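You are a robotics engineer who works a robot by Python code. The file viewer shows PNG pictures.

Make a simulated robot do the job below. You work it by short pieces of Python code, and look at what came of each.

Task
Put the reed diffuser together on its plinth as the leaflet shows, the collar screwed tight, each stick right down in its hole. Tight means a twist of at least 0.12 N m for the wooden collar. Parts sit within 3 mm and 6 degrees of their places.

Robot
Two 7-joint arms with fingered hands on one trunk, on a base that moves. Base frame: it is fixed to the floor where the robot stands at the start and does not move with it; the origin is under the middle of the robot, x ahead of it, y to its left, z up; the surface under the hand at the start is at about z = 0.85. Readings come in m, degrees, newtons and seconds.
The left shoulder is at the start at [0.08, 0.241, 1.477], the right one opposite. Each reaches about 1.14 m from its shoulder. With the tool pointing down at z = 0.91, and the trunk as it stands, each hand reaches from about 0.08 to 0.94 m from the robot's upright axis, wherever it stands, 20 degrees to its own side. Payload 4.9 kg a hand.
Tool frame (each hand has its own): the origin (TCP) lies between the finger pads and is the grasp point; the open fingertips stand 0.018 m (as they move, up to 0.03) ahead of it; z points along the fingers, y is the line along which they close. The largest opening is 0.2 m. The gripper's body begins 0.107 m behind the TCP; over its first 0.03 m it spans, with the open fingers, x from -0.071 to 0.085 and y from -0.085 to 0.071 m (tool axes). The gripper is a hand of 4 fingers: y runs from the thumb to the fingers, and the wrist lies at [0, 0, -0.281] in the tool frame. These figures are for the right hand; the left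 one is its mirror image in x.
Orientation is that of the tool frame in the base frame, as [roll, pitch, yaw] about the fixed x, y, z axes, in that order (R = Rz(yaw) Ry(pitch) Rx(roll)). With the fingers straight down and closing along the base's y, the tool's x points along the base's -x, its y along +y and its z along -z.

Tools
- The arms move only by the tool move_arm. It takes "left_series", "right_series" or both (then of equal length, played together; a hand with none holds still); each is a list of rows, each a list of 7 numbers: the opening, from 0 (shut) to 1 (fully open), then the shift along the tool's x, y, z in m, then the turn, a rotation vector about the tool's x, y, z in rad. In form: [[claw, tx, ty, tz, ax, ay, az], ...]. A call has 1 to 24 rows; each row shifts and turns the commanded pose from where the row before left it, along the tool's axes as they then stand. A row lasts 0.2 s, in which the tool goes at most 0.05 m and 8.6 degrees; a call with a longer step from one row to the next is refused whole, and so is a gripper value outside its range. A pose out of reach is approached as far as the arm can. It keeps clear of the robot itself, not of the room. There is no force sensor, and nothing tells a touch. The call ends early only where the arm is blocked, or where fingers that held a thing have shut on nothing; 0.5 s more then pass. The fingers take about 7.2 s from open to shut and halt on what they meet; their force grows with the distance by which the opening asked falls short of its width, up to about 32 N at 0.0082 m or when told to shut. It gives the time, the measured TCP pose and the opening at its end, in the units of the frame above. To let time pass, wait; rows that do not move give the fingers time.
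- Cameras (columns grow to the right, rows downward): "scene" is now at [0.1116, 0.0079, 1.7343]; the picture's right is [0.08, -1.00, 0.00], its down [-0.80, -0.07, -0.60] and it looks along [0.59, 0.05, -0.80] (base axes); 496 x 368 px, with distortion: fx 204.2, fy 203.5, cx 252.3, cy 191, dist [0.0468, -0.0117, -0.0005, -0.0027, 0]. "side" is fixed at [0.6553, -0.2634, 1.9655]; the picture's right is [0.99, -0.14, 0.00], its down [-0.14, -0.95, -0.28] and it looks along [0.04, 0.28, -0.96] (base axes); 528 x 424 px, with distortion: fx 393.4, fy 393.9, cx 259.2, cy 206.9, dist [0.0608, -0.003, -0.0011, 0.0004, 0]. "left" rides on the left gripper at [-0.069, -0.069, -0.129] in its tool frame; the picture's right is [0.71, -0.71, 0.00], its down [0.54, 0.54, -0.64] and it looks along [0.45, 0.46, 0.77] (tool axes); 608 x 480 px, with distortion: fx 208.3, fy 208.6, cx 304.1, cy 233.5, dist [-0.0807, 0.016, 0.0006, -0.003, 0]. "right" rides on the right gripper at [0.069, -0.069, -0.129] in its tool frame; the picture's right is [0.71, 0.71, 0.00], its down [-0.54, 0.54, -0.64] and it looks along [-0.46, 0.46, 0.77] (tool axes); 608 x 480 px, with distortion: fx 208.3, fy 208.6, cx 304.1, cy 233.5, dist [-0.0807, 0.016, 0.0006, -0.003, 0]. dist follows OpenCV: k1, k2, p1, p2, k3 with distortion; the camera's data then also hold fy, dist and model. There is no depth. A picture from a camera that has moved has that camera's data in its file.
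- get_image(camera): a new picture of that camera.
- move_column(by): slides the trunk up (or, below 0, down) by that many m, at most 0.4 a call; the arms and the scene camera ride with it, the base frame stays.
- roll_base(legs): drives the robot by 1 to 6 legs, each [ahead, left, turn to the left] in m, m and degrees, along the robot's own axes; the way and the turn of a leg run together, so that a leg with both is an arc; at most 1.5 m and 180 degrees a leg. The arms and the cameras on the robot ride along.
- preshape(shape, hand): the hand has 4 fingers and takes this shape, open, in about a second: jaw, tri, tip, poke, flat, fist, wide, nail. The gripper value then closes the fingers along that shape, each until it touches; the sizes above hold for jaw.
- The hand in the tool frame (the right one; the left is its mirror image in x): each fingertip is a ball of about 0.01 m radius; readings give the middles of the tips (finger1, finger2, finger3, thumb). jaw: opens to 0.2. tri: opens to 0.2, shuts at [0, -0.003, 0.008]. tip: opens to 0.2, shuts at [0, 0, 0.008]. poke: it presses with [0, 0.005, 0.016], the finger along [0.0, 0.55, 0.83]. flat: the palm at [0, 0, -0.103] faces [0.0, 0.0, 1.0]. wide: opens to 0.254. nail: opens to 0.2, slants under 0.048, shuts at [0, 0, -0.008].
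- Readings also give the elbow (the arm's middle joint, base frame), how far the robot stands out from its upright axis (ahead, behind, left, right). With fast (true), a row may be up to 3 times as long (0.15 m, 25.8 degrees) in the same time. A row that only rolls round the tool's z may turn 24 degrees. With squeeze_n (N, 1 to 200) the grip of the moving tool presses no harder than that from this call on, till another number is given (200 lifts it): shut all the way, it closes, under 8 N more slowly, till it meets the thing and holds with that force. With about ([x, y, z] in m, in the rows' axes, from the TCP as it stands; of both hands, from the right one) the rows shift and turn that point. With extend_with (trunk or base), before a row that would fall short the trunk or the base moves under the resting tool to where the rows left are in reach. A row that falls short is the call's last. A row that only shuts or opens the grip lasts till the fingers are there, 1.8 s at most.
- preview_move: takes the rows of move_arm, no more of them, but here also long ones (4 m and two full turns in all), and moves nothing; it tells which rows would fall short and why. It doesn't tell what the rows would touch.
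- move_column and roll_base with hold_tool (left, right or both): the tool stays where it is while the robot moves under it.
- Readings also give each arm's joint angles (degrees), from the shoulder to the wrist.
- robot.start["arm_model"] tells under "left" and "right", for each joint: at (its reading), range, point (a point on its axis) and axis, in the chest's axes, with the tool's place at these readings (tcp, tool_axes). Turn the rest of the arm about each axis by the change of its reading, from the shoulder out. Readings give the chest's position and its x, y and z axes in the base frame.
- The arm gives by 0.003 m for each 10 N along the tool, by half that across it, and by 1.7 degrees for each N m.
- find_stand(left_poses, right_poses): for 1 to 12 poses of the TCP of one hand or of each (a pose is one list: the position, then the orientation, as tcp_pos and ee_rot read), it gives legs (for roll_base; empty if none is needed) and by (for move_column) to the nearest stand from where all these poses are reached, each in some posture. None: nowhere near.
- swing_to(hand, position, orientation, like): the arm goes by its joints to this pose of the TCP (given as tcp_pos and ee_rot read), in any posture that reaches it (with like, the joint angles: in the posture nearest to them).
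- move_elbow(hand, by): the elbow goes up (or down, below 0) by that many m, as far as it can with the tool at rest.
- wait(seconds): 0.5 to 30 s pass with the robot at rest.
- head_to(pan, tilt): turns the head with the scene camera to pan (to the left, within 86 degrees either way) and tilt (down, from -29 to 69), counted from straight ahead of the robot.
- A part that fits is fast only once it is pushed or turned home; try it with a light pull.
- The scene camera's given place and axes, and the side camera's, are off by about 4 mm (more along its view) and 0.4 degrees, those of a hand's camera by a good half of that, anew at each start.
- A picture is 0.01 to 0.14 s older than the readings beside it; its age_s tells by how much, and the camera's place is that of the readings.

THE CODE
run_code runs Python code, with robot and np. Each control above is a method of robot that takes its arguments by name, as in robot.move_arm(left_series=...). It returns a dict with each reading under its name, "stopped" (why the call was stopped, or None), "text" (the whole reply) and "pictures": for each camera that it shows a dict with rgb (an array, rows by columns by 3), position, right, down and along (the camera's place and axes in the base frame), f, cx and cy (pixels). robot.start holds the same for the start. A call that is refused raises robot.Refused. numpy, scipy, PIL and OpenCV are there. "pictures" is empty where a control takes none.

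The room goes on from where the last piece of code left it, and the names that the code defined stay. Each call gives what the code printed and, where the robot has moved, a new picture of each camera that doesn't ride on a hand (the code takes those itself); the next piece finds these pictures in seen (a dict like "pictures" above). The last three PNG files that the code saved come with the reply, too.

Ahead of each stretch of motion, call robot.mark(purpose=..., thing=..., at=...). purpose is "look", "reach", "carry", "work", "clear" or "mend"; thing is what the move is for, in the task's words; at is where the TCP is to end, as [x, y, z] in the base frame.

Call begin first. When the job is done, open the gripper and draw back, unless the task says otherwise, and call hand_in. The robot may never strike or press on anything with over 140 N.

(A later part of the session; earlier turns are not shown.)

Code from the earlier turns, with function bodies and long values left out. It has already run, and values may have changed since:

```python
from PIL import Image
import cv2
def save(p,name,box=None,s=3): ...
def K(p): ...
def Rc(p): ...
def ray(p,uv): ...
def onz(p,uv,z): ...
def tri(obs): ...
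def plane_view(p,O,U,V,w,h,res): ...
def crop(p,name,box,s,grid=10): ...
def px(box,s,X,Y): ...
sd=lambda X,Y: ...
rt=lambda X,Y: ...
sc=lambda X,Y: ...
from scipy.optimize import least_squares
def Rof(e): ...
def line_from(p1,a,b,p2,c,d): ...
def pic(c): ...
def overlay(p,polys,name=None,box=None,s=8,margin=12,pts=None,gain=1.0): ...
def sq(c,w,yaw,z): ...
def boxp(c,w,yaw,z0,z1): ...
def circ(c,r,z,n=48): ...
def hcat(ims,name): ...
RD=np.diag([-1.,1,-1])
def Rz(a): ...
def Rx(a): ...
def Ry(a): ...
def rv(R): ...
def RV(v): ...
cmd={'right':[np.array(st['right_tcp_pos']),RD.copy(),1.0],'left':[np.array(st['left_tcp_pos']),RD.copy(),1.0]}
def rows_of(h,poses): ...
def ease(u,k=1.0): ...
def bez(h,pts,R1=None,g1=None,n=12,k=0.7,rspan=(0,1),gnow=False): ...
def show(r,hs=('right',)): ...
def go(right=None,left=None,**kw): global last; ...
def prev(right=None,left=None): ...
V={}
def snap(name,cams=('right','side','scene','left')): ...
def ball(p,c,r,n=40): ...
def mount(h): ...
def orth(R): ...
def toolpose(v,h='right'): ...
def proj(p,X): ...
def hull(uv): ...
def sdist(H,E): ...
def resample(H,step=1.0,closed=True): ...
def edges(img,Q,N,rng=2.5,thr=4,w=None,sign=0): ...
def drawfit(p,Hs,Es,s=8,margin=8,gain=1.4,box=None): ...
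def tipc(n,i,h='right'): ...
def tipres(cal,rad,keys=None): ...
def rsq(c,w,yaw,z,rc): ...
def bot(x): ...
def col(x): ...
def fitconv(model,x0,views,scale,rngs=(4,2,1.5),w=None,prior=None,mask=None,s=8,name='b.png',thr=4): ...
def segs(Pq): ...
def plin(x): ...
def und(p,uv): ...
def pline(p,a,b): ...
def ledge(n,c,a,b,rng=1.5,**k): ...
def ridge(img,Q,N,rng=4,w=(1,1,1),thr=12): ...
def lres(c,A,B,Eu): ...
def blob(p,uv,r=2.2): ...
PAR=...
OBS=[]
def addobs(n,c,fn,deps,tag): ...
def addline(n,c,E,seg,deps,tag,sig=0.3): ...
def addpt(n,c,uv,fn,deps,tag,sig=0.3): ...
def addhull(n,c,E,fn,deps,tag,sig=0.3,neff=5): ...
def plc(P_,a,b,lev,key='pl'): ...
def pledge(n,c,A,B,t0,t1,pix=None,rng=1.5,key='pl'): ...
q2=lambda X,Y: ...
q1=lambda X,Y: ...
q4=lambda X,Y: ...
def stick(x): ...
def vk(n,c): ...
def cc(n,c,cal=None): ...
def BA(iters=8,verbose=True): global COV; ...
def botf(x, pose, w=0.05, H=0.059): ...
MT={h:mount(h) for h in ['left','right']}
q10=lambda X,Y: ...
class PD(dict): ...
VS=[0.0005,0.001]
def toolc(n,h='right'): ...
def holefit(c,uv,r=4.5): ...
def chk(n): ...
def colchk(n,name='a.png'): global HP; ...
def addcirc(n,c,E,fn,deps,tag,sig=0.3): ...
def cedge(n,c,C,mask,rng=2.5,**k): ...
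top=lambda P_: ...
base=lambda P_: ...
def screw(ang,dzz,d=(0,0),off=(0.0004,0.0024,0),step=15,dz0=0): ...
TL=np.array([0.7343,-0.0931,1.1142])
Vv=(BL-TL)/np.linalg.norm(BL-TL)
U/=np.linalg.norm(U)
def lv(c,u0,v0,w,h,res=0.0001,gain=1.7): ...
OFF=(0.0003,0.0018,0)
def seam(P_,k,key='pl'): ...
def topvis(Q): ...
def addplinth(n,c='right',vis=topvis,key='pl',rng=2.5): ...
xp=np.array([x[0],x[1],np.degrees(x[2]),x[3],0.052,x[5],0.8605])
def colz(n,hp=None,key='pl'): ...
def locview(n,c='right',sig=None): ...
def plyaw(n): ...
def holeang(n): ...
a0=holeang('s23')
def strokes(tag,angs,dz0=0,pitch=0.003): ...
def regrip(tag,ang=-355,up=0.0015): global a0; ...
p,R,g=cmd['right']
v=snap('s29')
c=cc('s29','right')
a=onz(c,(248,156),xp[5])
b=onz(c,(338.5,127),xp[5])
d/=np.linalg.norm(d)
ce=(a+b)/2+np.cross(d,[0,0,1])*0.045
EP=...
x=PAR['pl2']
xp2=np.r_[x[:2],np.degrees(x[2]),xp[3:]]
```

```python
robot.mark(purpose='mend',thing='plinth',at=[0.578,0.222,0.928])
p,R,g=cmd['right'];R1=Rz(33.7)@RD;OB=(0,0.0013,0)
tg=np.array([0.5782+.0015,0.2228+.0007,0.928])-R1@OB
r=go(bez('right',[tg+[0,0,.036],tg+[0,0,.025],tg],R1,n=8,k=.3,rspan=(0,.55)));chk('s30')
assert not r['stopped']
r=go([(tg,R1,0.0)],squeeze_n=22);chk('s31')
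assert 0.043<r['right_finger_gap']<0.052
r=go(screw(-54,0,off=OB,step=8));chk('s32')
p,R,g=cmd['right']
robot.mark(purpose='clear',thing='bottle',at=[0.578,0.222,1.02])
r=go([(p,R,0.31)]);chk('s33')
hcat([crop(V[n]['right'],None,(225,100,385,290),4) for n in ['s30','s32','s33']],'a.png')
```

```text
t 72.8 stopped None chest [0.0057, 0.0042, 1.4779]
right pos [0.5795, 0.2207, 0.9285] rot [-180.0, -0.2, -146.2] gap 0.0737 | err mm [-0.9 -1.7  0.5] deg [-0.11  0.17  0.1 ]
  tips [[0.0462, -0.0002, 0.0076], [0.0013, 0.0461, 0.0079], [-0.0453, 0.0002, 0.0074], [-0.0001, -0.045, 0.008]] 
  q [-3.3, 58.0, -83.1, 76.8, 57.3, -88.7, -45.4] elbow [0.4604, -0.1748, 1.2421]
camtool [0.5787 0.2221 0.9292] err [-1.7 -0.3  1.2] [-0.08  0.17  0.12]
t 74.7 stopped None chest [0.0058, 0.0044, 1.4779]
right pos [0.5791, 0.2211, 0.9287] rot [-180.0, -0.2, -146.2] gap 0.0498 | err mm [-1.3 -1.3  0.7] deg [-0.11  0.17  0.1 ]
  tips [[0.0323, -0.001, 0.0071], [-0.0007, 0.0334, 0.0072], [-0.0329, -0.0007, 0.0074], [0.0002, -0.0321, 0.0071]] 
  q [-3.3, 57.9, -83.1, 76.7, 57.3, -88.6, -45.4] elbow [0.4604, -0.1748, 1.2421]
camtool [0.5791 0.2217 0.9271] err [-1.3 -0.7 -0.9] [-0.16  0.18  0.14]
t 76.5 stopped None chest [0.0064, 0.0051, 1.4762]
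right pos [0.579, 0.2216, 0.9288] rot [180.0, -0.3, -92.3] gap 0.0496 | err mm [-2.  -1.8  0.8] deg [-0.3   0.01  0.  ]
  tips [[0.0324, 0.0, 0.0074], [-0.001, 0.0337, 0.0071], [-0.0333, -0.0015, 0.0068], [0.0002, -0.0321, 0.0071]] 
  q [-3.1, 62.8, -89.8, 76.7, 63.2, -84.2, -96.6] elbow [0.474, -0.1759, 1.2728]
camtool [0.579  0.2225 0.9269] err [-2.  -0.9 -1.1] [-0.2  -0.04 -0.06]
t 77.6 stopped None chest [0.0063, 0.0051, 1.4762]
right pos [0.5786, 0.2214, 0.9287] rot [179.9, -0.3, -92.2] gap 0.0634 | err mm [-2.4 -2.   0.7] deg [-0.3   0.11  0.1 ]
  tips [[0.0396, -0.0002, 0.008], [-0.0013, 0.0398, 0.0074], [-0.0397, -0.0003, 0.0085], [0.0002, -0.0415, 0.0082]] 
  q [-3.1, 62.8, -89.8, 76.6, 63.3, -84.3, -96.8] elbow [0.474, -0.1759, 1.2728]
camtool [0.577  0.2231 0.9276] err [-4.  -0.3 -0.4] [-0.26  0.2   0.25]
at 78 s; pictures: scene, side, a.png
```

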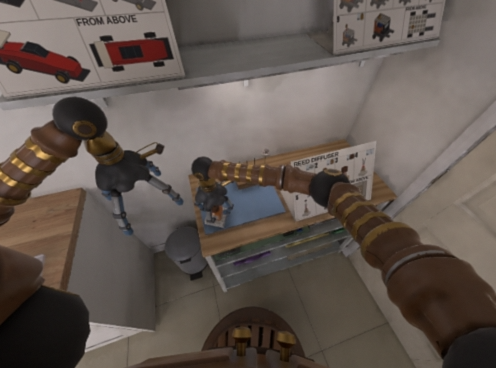

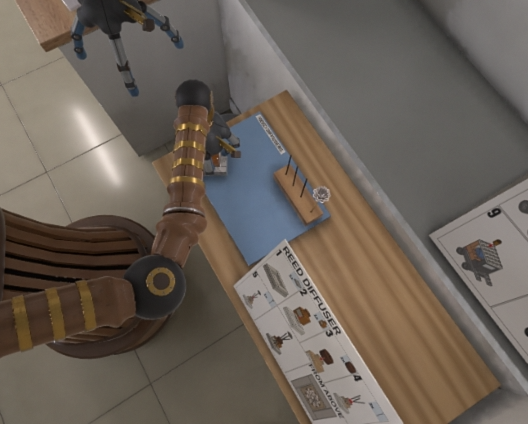

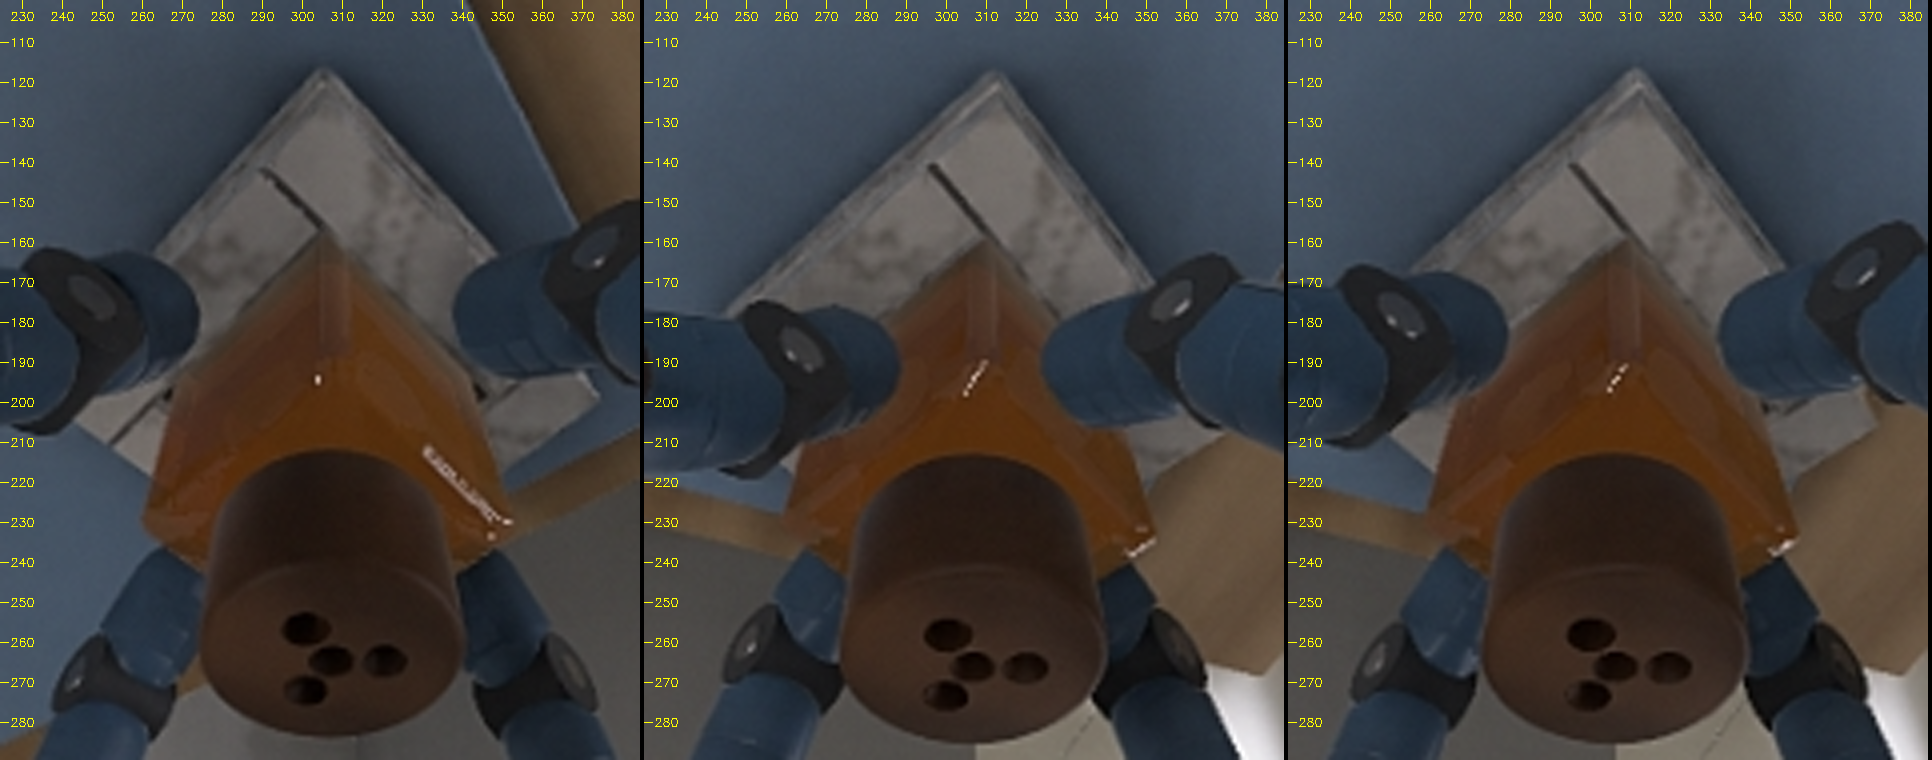

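```python
PAR['pl3']=np.array([0.577,0.223,np.radians(-6)])
c=cc('s33','right');a=onz(c,(312,125.5),xp[5]);print(a)
def vis2(Q): return topvis(Q+[0,8])
for rg in (3,1.5):
    EP={n:addplinth(n,rng=rg,key='pl3',vis=vis2) for n in ['s32','s33']};BA(3,verbose=['pl3'])
x=PAR['pl3'];xp3=np.r_[x[:2],np.degrees(x[2]),xp[3:]];print(xp3)
PAR['hl']=np.array([xp3[0],xp3[1],0.970,np.radians(338),0.0082])
def hole(P_,i):
    x=P_['hl'];a=x[3]+np.radians(120*i)
    return x[:3]+(0 if i<0 else x[4])*np.array([np.cos(a),np.sin(a),0])
def addholes(n,c='right',idx=(-1,0,1,2),off=(0,0),sig=0.3):
    OBS[:]=[o for o in OBS if not(o[0]==n and o[1]==c and o[4]=='hl')]
    cam=cc(n,c);out=[]
    for i in idx:
        X=hole(PAR,i);H=hull(proj(cam,circ(X,0.0035,X[2],24)[:-1]));u0=proj(cam,X)[0];sh=np.array(off,float)
        for rg in (1.5,1.0,0.8):
            Q,N=resample(H+sh,.5);E=edges(cam['rgb'],Q,N,rg,w=(.8,.5,.3),thr=1.5)
            s=least_squares(lambda y:sdist(H+y[:2],E)-y[2],np.r_[sh,0],loss='soft_l1',f_scale=.2);sh=s.x[:2]
        addpt(n,c,u0+sh,lambda P_,i=i:hole(P_,i),['hl'],'hl',sig);out.append(H+sh)
    return out
HH={}
for n in ['s32','s33']:
    c=cc(n,'right');HH[n]=addholes(n,off=np.array([306.7,266])-proj(c,hole(PAR,-1))[0])
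addobs('x',None,lambda P_,c:np.r_[(P_['hl'][:2]-P_['pl3'][:2])/0.0004,(P_['hl'][2]-P_['pl'][5]-0.0782)/0.0006],['hl','pl3','pl'],'tie')
# reed ends
ims=[]
for nm,n,uv in [('r1','s1',(330.3,314.5)),('r2','s1',(307.2,311)),('r3','s1',(278.5,307)),('r1','s4',(69,363)),('r2','s4',(15.5,357)),('r2','s4',(120.5,244.5)),('r3','s4',(87.5,236)),('fl','s4',(41,227)),('r2','s8',(82,176))]:
    c=cc(n,'right');A,B=stick(PAR[nm]);zz=[1.036,1.04] if uv[1]>300 else [.896,.9]
    pl_=[circ(A+(B-A)*(z-.9)/.14,.002,z,16) for z in zz]
    ims.append(overlay(c,pl_,box=(int(uv[0])-10,int(uv[1])-10,int(uv[0])+11,int(uv[1])+11),s=15,gain=1.5))
Image.fromarray(np.vstack([np.hstack(ims[:5]),np.hstack(ims[4:])])).save('a.png')
BA(4)
Image.fromarray(drawfit(cc('s33','right'),HH['s33']+[proj(cc('s33','right'),plin(xp3)[0])],EP['s33'],s=6,margin=10,gain=1.8)).save('b.png')
for n,qs in [('s0',[(352/2.5,382/2.5),(403/2.5,270/2.5)]),('s1',[(447/2.5,428/2.5),(618/2.5,433/2.5)]),('s10',[(436/2,377/2),(541/2,384/2)])]:
    c=cc(n,'right');p_,R_=toolc(n);o=R_.T@(c['position']-p_)
    for q in qs: d=R_.T@ray(c,q);print(n,o+d*(0.011-o[0])/d[0])
```

```text
[0.6161 0.174  0.892 ]
s0/ri/bot:1.1 s14/ri/pl:1.2 s16/ri/pl:1.1
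pl3 [ 577.53  222.8  -124.87] +- [ 0.82  0.81 12.58]
s0/ri/bot:1.1 s14/ri/pl:1.2 s16/ri/pl:1.1
pl3 [ 577.76  222.97 -130.76] +- [ 0.82  0.81 12.87]
[ 0.5778  0.223  -7.4922  0.0898  0.052   0.892   0.8605]
s0/ri/bot:1.0 s14/ri/pl:1.2 s16/ri/pl:1.2
cal_right [-1.6  -0.31  2.49  1.62  2.73 -0.16] +- [0.33 0.49 0.63 1.54 1.19 1.46]
rad [10.39] +- [0.18]
pl [576.61 220.7  -13.34  89.86  53.67 891.78 852.17 877.8 ] +- [   0.23    0.24    2.31    0.22 3064.45    0.8     2.27  780.48]
col0 [703.98 199.54  20.18 861.56 889.69] +- [0.41 0.52 0.32 1.33 0.99]
bot0 [   676.05    -19.62 -10128.96     51.05    863.18    920.09] +- [  0.61   0.6  763.19   0.55   2.27   1.52]
r1 [787.61 134.85 791.76 134.98] +- [0.69 0.5  0.61 0.43]
r2 [802.59  98.86 802.22 101.26] +- [0.63 0.42 0.55 0.44]
r3 [818.1   62.25 819.42  65.28] +- [0.67 0.5  0.62 0.49]
fl [839.62  14.06 844.18  14.02] +- [1.2  0.74 1.57 1.63]
nk [576.8 221.1  15.5 958.5 938.5] +- [3162.28 3162.28 3162.28 3162.28 3162.28]
seam [27.78] +- [0.1]
pl2 [ 578.18  222.76 -975.72] +- [0.73 0.75 6.81]
pl3 [ 577.71  222.98 -130.22] +- [0.75 0.75 8.68]
hl [ 577.74  222.92  969.84 5937.56    8.09] +- [ 0.77  0.77  0.85 11.1   0.1 ]
s0 [ 0.011  -0.0941 -0.0557]
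s0 [ 0.011  -0.1067 -0.0195]
s1 [ 0.011  -0.0816 -0.0517]
s1 [ 0.011  -0.058  -0.0167]
s10 [ 0.011  -0.0662 -0.0457]
s10 [ 0.011  -0.0411 -0.0167]
at 78 s; pictures: a.png, b.png
```

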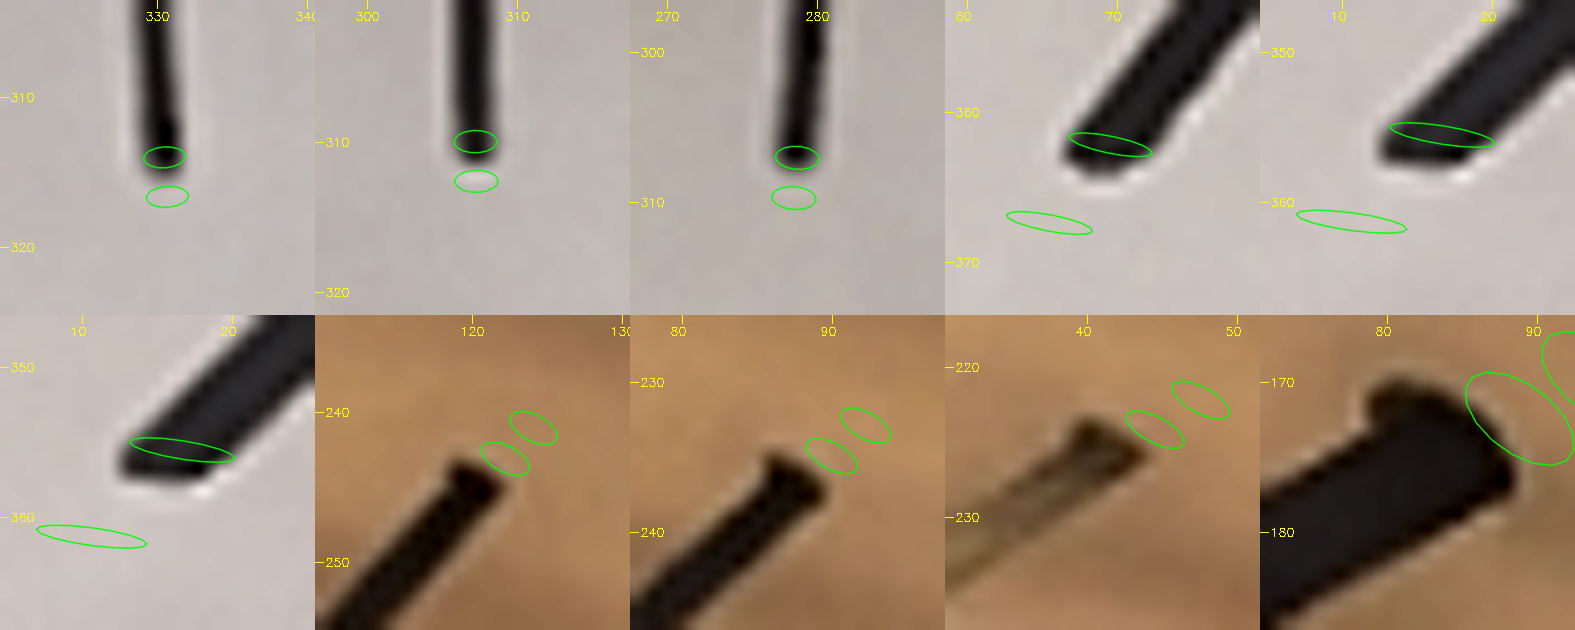

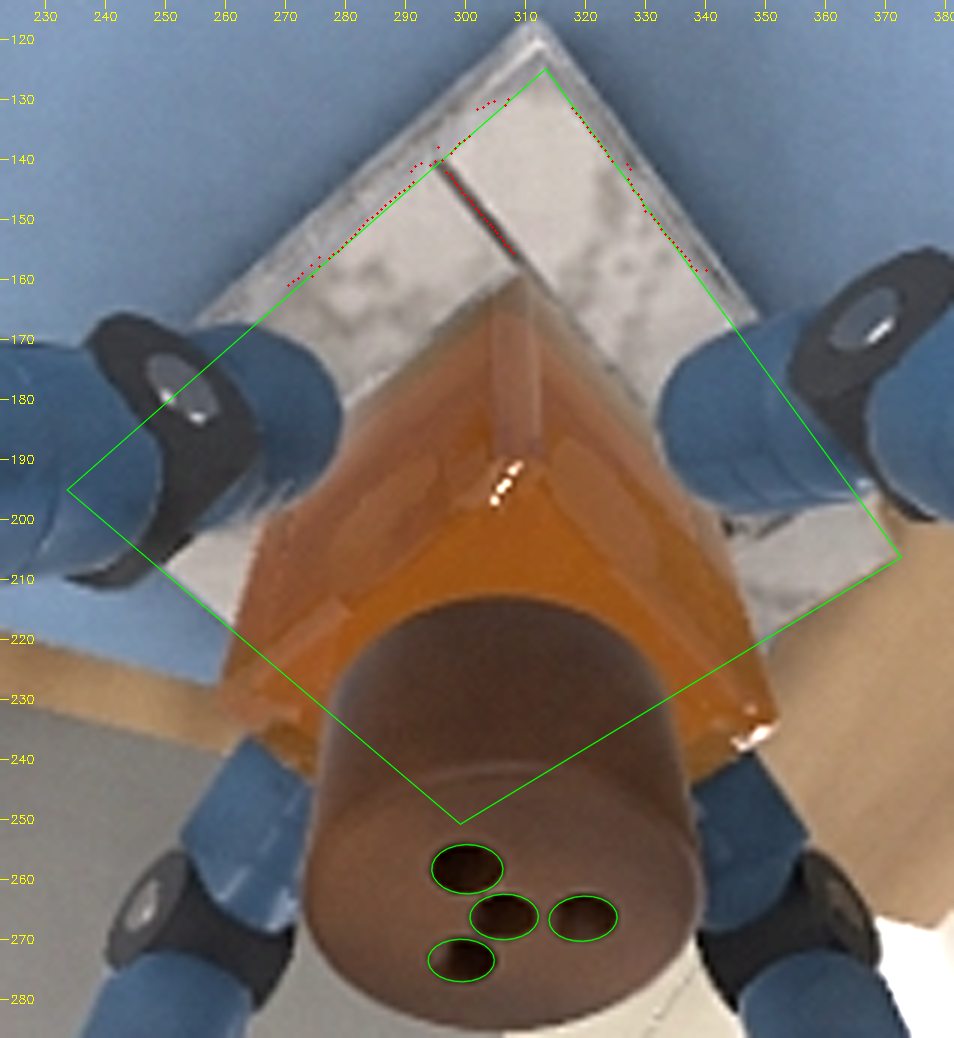

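```python
def handpts(g,shape='tip',h='right'):
    o=0.2*g;pts=[]
    def chain(ps_,rs,tag):
        for a,b,ra,rb in zip(ps_[:-1],ps_[1:],rs[:-1],rs[1:]):
            for t in np.linspace(0,1,8): pts.append((np.array(a)*(1-t)+np.array(b)*t,ra*(1-t)+rb*t,tag))
    os_=[0,.036,.072,.2];kr=np.interp(o,os_,[.053,.0662,.0816,.094]);kz=np.interp(o,os_,[-.044,-.0457,-.0517,-.0557]);dr=np.interp(o,os_,[.025,.0411,.058,.1067]);dz_=np.interp(o,os_,[-.014,-.0167,-.0167,-.0195])
    for nm,d in [('f1',(1,0)),('f2',(0,1)),('f3',(-1,0)),('th',(0,-1))]:
        L_=[(.05,-.118),(kr,kz),(dr,dz_),(.01+o/2,.008)]
        if shape=='tip' and nm in('f1','f3'): L_=[(.05,-.118),(.1,-.06),(.13,-.035),SPARE]
        chain([(d[0]*a,d[1]*a,b) for a,b in L_],[.021,.014,.0115,.0105],nm)
    chain([(0,0,-.15),(0,0,-.21),(0,0,-.281)],[.052,.035,.042],'body');chain([(.069,-.069,-.129),(.03,-.03,-.17)],[.017,.01],'cam')
    Pp=np.array([p[0] for p in pts]);
    if h=='left': Pp[:,0]*=-1
    return Pp,np.array([p[1] for p in pts]),[p[2] for p in pts]
SPARE=(.146,-.015)
def dseg(X,A,B):
    A=np.array(A);d=np.array(B)-A;t=np.clip((X-A)@d/(d@d),0,1);return np.linalg.norm(X-A-t[:,None]*d,axis=1)
def dbox(X,c,half,R):
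    Y=np.abs((X-c)@R)-half;return np.linalg.norm(np.maximum(Y,0),axis=1)+np.minimum(Y.max(1),0)
def sat(nm,z):
    A,B=stick(PAR[nm]);return A+(B-A)*(z-.9)/.14
RT=Rz(23.3)
OB_={'table':lambda X:dbox(X,RT@np.array([.71,-.445,.43]),np.array([.245,.5,.432]),RT),
 'rack':lambda X:dbox(X,RT@np.array([.777,-.258,.88]),np.array([.032,.095,.024]),RT),
 'shelf':lambda X:dbox(X,RT@np.array([.88,0,1.5]),np.array([.15,2,.13]),RT),
 'wall':lambda X:.95-X@RT[:,0],
 'leaf':lambda X:dbox(X,TL+U*.21+Vv*.15,np.array([.212,.153,.004]),np.c_[U,Vv,np.cross(U,Vv)]),
 'bottle':lambda X:np.minimum(dbox(X,np.r_[xp3[:2],.915],np.array([.026,.026,.055]),Rz(xp3[2])),dbox(X,np.r_[xp3[:2],.877],np.array([.045,.045,.016]),Rz(xp3[2]))),
 'flhead':lambda X:np.linalg.norm(X-sat('fl',1.055),axis=1)-.024}
for nm in ['r1','r2','r3','fl']: OB_[nm]=lambda X,nm=nm:dseg(X,sat(nm,.9),sat(nm,1.037))-.002
SHAPE={'right':'tip','left':'jaw'}
def clear(ps,skip=(),h='right',lim=0.04):
    o='left' if h=='right' else 'right';Pl,rl,_=handpts(cmd[o][2],SHAPE[o],o);Xl=cmd[o][0]+Pl@cmd[o][1].T
    ob=dict(OB_);ob['other']=lambda X:(np.linalg.norm(X[:,None]-Xl[None],axis=2)-rl).min(1);best={}
    for i,(q,Q,g) in enumerate(ps):
        Pp,rr,tg_=handpts(g,SHAPE[h],h);X=q+Pp@Q.T
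        for k,f in ob.items():
            if k in skip: continue
            d=f(X)-rr;j=d.argmin()
            if d[j]<best.get(k,(9,))[0]: best[k]=(round(float(d[j]),4),i,tg_[j])
    print({k:v for k,v in best.items() if v[0]<lim})
def Rtool(az,pitch): return Rz(az)@Ry(-(90-pitch))@RD
print(Rtool(0,40))
p,R,g=cmd['right']
r=go(bez('right',[p+[0,0,.06],p+[0,0,.08],p+[.01,-.01,.10]],n=7));chk('s34')
robot.mark(purpose='reach',thing='reed stick',at=list(map(float,sat('r1',1.027))))
r=robot.preshape(shape='tip',hand='right');last=r;cmd['right'][2]=1.0;show(r);chk('s35')
save(V['s35']['right'],'a.png',None,2)
```

```text
[[-0.6428  0.      0.766 ]
 [ 0.      1.      0.    ]
 [-0.766   0.     -0.6428]]
t 79.4 stopped None chest [0.0064, 0.005, 1.4761]
right pos [0.59, 0.2118, 1.0272] rot [-179.9, -0.2, -92.2] gap 0.0642 | err mm [-1.  -1.6 -0.8] deg [-0.2  -0.09  0.1 ]
  tips [[0.0408, -0.0004, 0.008], [-0.0001, 0.0412, 0.0076], [-0.0418, -0.0003, 0.0081], [0.0002, -0.0415, 0.0082]] 
  q [-0.5, 68.5, -85.7, 83.6, 67.9, -91.6, -94.9] elbow [0.4953, -0.1948, 1.313]
camtool [0.591  0.2121 1.0278] err [-0.  -1.4 -0.2] [-0.15  0.07  0.08]
t 80.3 stopped None chest [0.0064, 0.005, 1.4761]
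right pos [0.5899, 0.2119, 1.027] rot [180.0, -0.2, -92.0] gap 0.1926 | err mm [-1.1 -1.5 -1. ] deg [-0.2   0.01  0.3 ]
  tips [[0.1354, 0.0012, -0.0051], [0.0001, 0.1087, 0.0097], [-0.1401, 0.0003, -0.0095], [0.0, -0.1097, 0.0082]] 
  q [-0.6, 68.5, -85.7, 83.5, 67.9, -91.6, -94.9] elbow [0.4953, -0.1948, 1.313]
camtool [0.5908 0.2121 1.0276] err [-0.2 -1.3 -0.4] [-0.18  0.08  0.08]
at 80 s; pictures: scene, side, a.png
```

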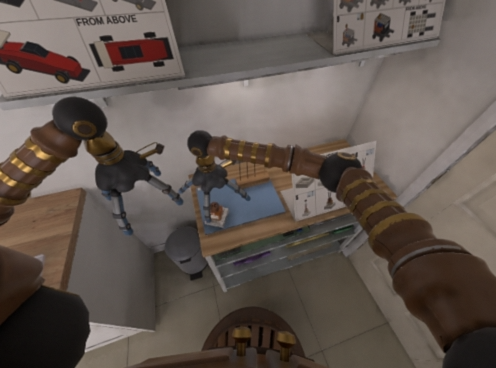

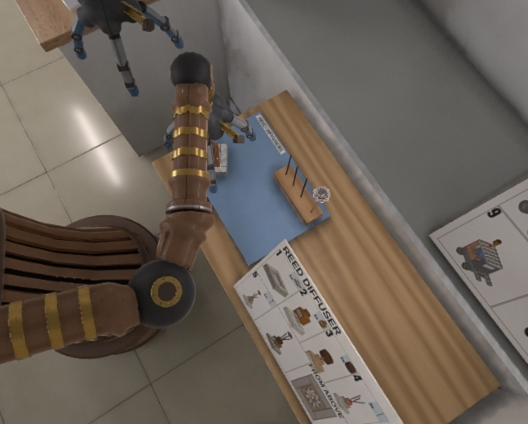

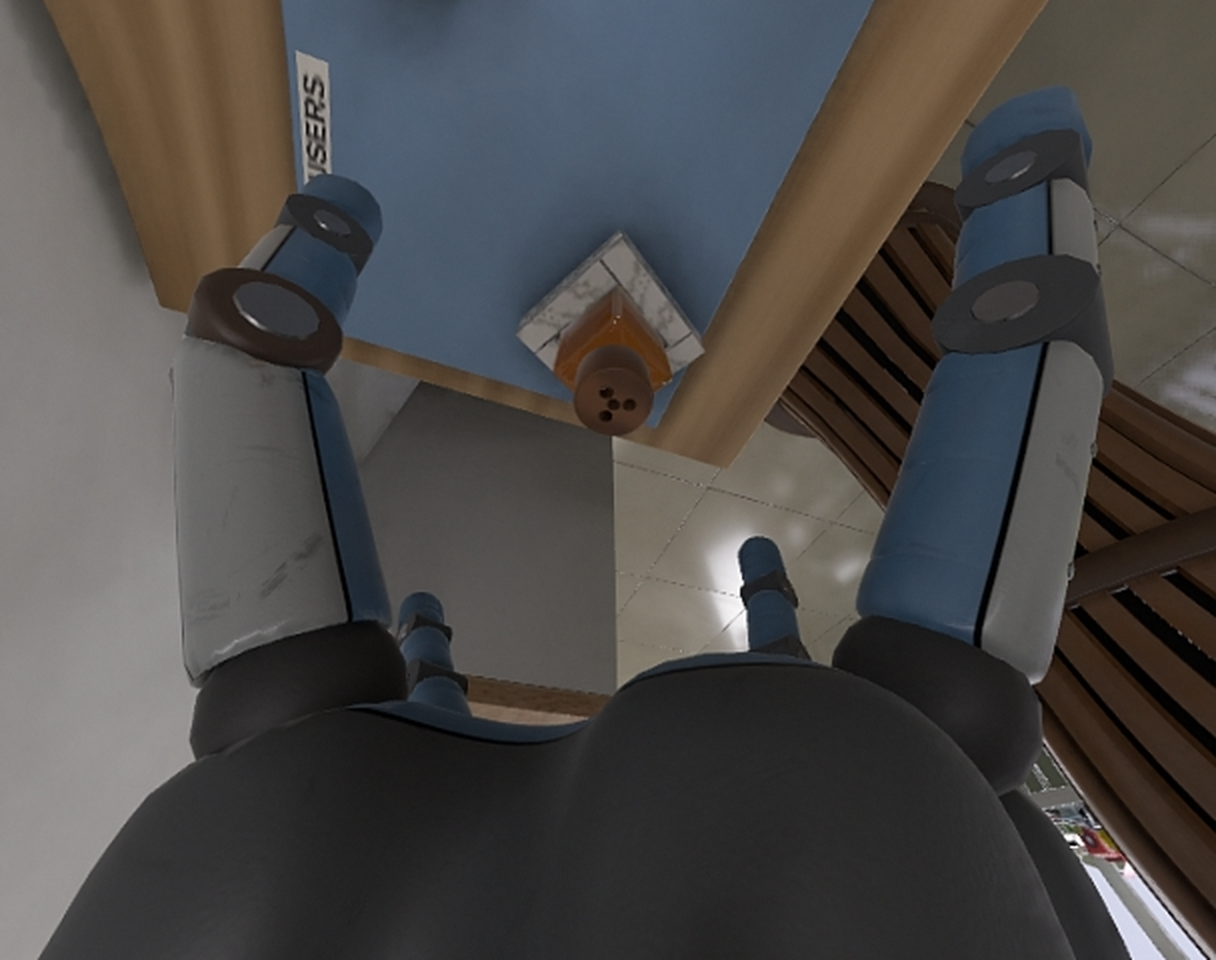

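```python
allvis=lambda Q:np.ones(len(Q),bool)
for rg in (2.5,1.3):
    addplinth('s35',rng=rg,key='pl3',vis=allvis);locview('s35')
addholes('s35');BA(3,verbose=['pl3','hl']);x=PAR['pl3'];xp3=np.r_[x[:2],np.degrees(x[2]),xp[3:]]
PIN=np.array([0,0,0.008])
def axis(i,tilt=12,da=-84):
    a=np.degrees(PAR['hl'][3])+120*i+da;return Rz(a)@np.array([np.sin(np.radians(tilt)),0,np.cos(np.radians(tilt))])
def align(a,b):
    v=np.cross(a,b);s=np.linalg.norm(v);return RV(v/s*np.arctan2(s,a@b)) if s>1e-9 else np.eye(3)
for nm,sk in [('r1',('r1',)),('r2',('r1','r2')),('r3',('r1','r2','r3'))]:
    for az in (-10,0,10,20):
        Q=Rtool(az,45);print(nm,az,end=' ');clear([(sat(nm,1.025)-Q@PIN+[0,0,h_],Q,.09 if h_==0 else 0.02) for h_ in (0,.01,.02,.03,.045)],sk,lim=.03)
for i in range(3): OB_['b%d'%i]=lambda X,i=i:dseg(X,hole(PAR,i),hole(PAR,i)+axis(i)*.085)-.002
for i,sk in [(1,('b0','b1','b2')),(2,('b0','b2')),(0,('b0',))]:
    for az in (20,35,50,65,80):
        Q=align(np.array([0,0,1.]),axis(i))@Rtool(az,45);print('hole',i,az,end=' ');clear([(hole(PAR,i)+axis(i)*h_-Q@PIN,Q,.07 if h_<.075 else .02) for h_ in (.07,.1,.13,.175)],sk,lim=.04)
for i in range(3): del OB_['b%d'%i]
Q=Rtool(5,45);tg=sat('r1',1.025)-Q@PIN;pre=tg+[-.035,-.003,.012]
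ps=bez('right',[(.62,.15,1.07),pre+[-.06,0,.04],pre],Q,0.11,n=24,k=.4)
clear([(q,Q_,max(.11,1-(i-1)*.2/7.2)) for i,(q,Q_,g) in enumerate(ps)]);prev(ps)
```

```text
s0/ri/bot:1.0 s14/ri/pl:1.2 s15/ri/pl:1.0 s16/ri/pl:1.2
pl3 [ 578.23  222.73 -130.14] +- [0.61 0.61 4.48]
hl [ 578.15  222.78  969.92 5940.62    8.1 ] +- [ 0.64  0.64  0.84 10.13  0.09]
r1 -10 {'r2': (0.0084, 0, 'th')}
r1 0 {'r2': (0.0059, 0, 'th')}
r1 10 {'r2': (0.0028, 0, 'th')}
r1 20 {'r2': (-0.0013, 0, 'th'), 'r3': (0.0291, 0, 'th')}
r2 -10 {'r3': (0.0142, 0, 'th')}
r2 0 {'r3': (0.0116, 0, 'th')}
r2 10 {'r3': (0.0089, 0, 'th')}
r2 20 {'flhead': (0.0224, 0, 'th'), 'r3': (0.0051, 0, 'th')}
r3 -10 {'flhead': (0.0133, 3, 'th')}
r3 0 {'flhead': (0.0109, 2, 'th'), 'fl': (0.0275, 0, 'th')}
r3 10 {'flhead': (0.0053, 0, 'th'), 'fl': (0.024, 0, 'th')}
r3 20 {'flhead': (-0.0024, 0, 'th'), 'fl': (0.019, 0, 'th')}
hole 1 20 {'other': (0.0317, 0, 'body')}
hole 1 35 {}
hole 1 50 {}
hole 1 65 {}
hole 1 80 {}
hole 2 20 {'b1': (0.0205, 0, 'th'), 'other': (-0.0276, 3, 'f2')}
hole 2 35 {'b1': (0.0164, 0, 'th'), 'other': (-0.011, 3, 'f2')}
hole 2 50 {'b1': (0.0121, 0, 'th'), 'other': (0.0074, 3, 'f2')}
hole 2 65 {'b1': (0.0078, 0, 'th'), 'other': (0.0239, 3, 'f2')}
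hole 2 80 {'b1': (0.0039, 0, 'th'), 'other': (0.0132, 3, 'f3')}
hole 0 20 {'b1': (0.0071, 0, 'f2'), 'b2': (-0.0084, 0, 'f2')}
hole 0 35 {'b1': (0.0112, 0, 'f2'), 'b2': (-0.0031, 0, 'f2')}
hole 0 50 {'b1': (0.0153, 0, 'f2'), 'b2': (0.0005, 0, 'f2')}
hole 0 65 {'b1': (0.0193, 0, 'f2'), 'b2': (0.0029, 0, 'f2')}
hole 0 80 {'b1': (0.0205, 0, 'th'), 'b2': (0.0063, 0, 'f2')}
{'r2': (0.0329, 23, 'th')}
every row is in reach
right fingertips at the last pose, as now bent (base frame): [[0.645, 0.121, 0.949], [0.745, 0.24, 1.037], [0.843, 0.139, 1.152], [0.765, 0.021, 1.037]]
at 80 s; pictures: scene, side
```

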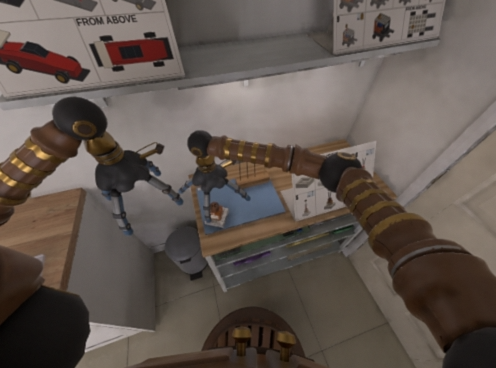

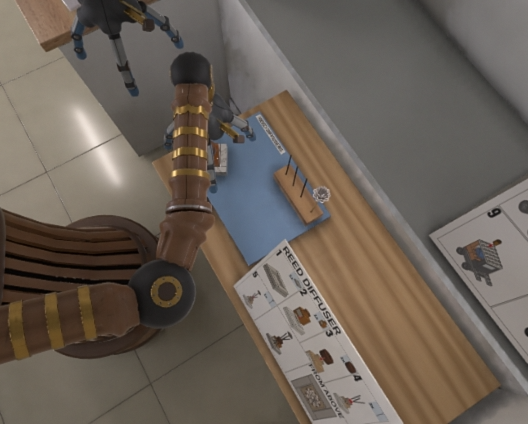

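```python
Q=Rtool(-8,45);tg=sat('r1',1.025)-Q@PIN;pre=tg+[-.035,.005,.012]
ps=bez('right',[(.62,.14,1.07),pre+[-.06,-.02,.04],pre],Q,0.09,n=24,k=.4,gnow=True)
clear([(q,Q_,max(.09,1-(i-1)*.2/7.2)) for i,(q,Q_,g) in enumerate(ps)],lim=.06)
r=go(ps);c=chk('s36')
save(V['s36']['right'],'a.png',None,2)
overlay(c,[np.array([sat(nm,z) for z in np.linspace(.903,1.037,10)]) for nm in ['r1','r2','r3','fl']],'b.png',box=(170,60,430,290),s=5,gain=1.3)
```

```text
{'bottle': (0.0391, 23, 'f1'), 'r1': (0.048, 23, 'th'), 'r2': (0.0411, 23, 'th')}
t 85.7 stopped None chest [0.0063, 0.0048, 1.4765]
right pos [0.7505, 0.1399, 1.0421] rot [-179.5, 45.0, 172.4] gap 0.0185 | err mm [-0.2 -0.9 -0.6] deg [-0.35  0.05  0.05]
  tips [[0.1463, 0.0001, -0.0134], [0.0006, 0.0195, 0.0083], [-0.1466, 0.0001, -0.0135], [-0.0002, -0.0194, 0.0081]] 
  q [5.8, 54.8, -83.0, 90.8, 9.5, -93.5, -5.4] elbow [0.4501, -0.2351, 1.226]
camtool [0.7514 0.1409 1.0429] err [0.7 0.2 0.2] [-0.28  0.19  0.11]
at 86 s; pictures: scene, side, a.png, b.png
```

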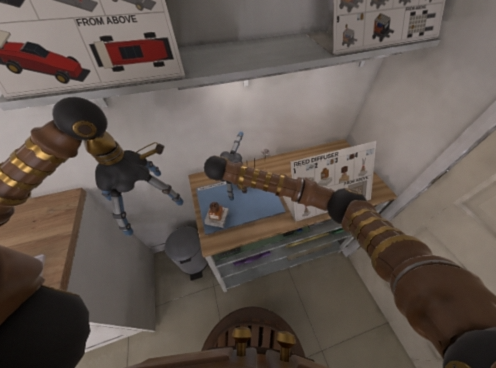

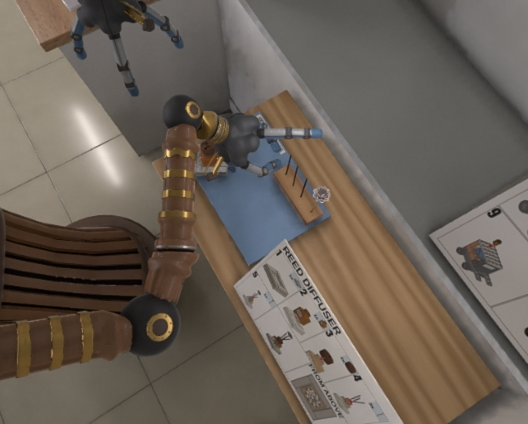

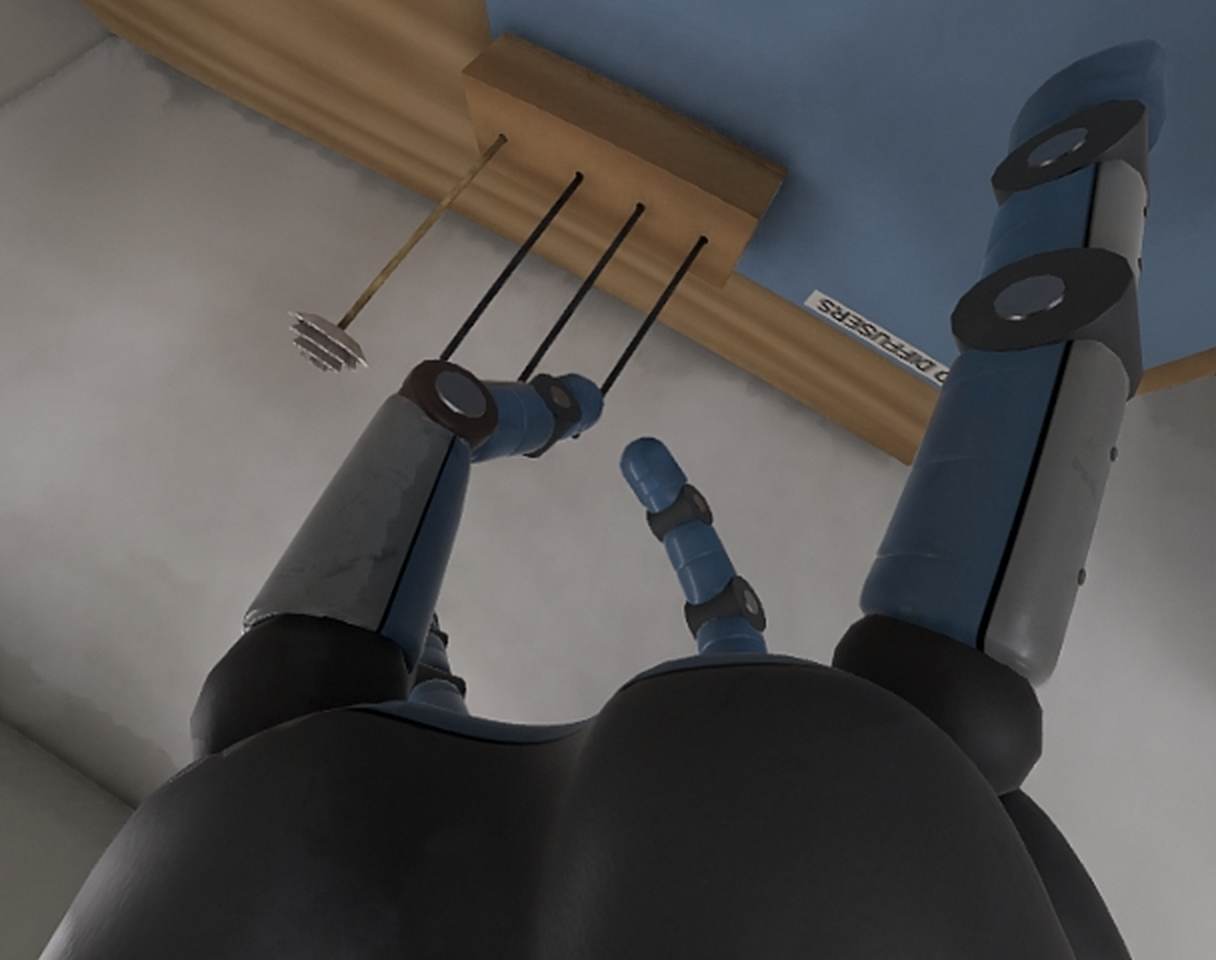

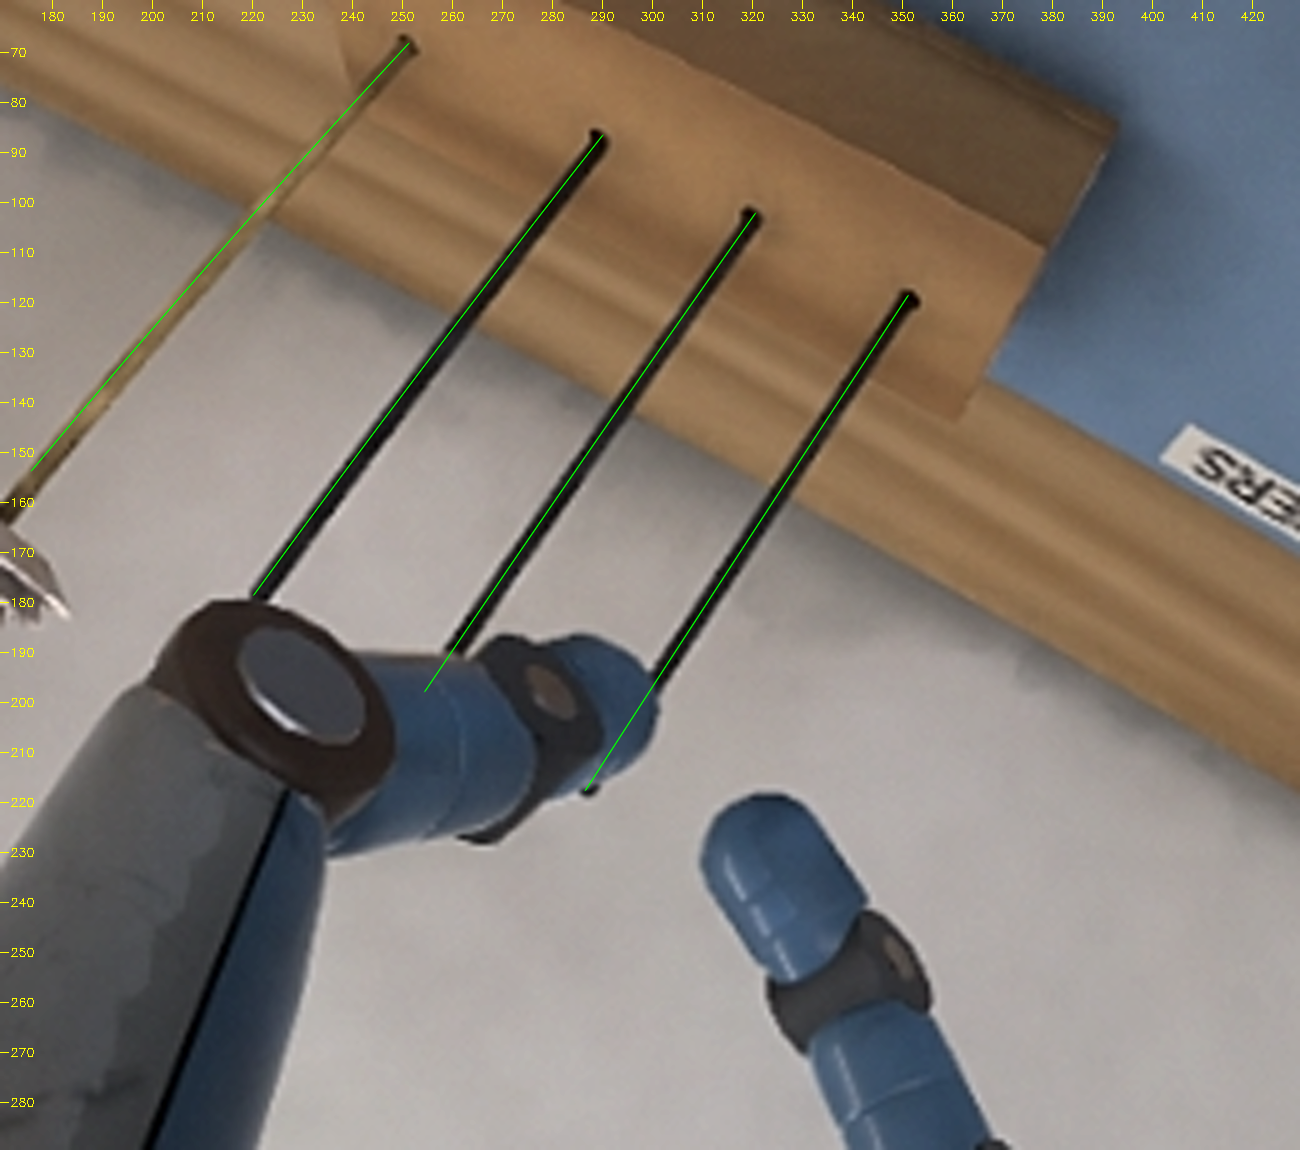

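```python
def stickedges(n,c,A,B,rng=4,thr=8,trim=2):
    cam=cc(n,c);Q,N=resample(proj(cam,A+np.linspace(0,1,30)[:,None]*(B-A)),1,False);H_,W=cam['rgb'].shape[:2]
    m=(Q[:,0]>4)&(Q[:,0]<W-5)&(Q[:,1]>4)&(Q[:,1]<H_-5)
    E,w=ridge(cam['rgb'],Q[m],N[m],rng,thr=thr)
    if len(E)<6: return E
    E=E[np.abs(w-np.median(w))<.7];Eu=und(cam,E)
    for it in range(3):
        l=cv2.fitLine((Eu*cam['f']).astype(np.float32),cv2.DIST_HUBER,0.2,1e-4,1e-4).ravel();e=(Eu*cam['f']-l[2:])@np.array([-l[1],l[0]]);k=np.abs(e)<max(.3,3*np.median(np.abs(e)));E,Eu=E[k],Eu[k]
    return E
def addstick(n,c,nm,z0=.91,z1=1.015,**k):
    E=stickedges(n,c,sat(nm,z0),sat(nm,z1),**k);addline(n,c,E,lambda P_:stick(P_[nm]),[nm],nm,0.2);return E
for nm in ['r1','r2','r3','fl']: print(len(addstick('s36','right',nm,.95 if nm=='fl' else .91)))
BA(3,verbose=['r1','r2','r3','fl']);print(toolc('s36')[0]-cmd['right'][0])
Ql=Rz(-99)@RD;tl=np.array([0.471,0.388,0.945])
psl=bez('left',[(0.45,0.39,1.1),tl],Ql,n=16,k=.6)
clear(psl,h='left',lim=.1);prev(left=psl)
cl=dict(V['s36']['left']);cl['position']=tl+Ql@MT['left'][0];cl['right'],cl['down'],cl['along']=(Ql@MT['left'][1]).T
print(cl['position'],proj(cl,[hole(PAR,-1)+[0,0,z] for z in (-.09,0,.03,.085,.11)]))
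overlay(cl,[np.array([hole(PAR,-1)+[0,0,z] for z in np.linspace(-.09,.09,10)]),circ(hole(PAR,-1),.02,.97),plin(xp3)[0]],'a.png',box=(0,0,608,480),s=2);
```

```text
87
89
89
42
s0/ri/bot:1.0 s14/ri/pl:1.2 s15/ri/pl:1.0 s16/ri/pl:1.2
r1 [787.62 134.96 791.84 135.03] +- [0.69 0.43 0.59 0.4 ]
r2 [802.67  98.96 802.27 101.33] +- [0.61 0.38 0.54 0.41]
r3 [818.16  62.39 819.56  65.48] +- [0.65 0.43 0.6  0.44]
fl [839.76  14.13 844.34  14.31] +- [1.17 0.63 1.   0.6 ]
[-0.0002 -0.0004  0.0003]
{'table': (0.0677, 15, 'f1'), 'bottle': (0.0715, 11, 'f1'), 'other': (0.0882, 4, 'cam')}
every row is in reach
left fingertips at the last pose, as now bent (base frame): [[0.454, 0.277, 0.939], [0.579, 0.368, 0.939], [0.488, 0.494, 0.938], [0.362, 0.402, 0.938]]
[0.3912 0.3288 1.0747] [[  117.2689   178.9799]
 [   32.4018   234.6373]
 [  -22.8996   267.0821]
 [ -481.168    455.6255]
 [-2444.8737  1237.3841]]
at 86 s; pictures: scene, side, a.png
```

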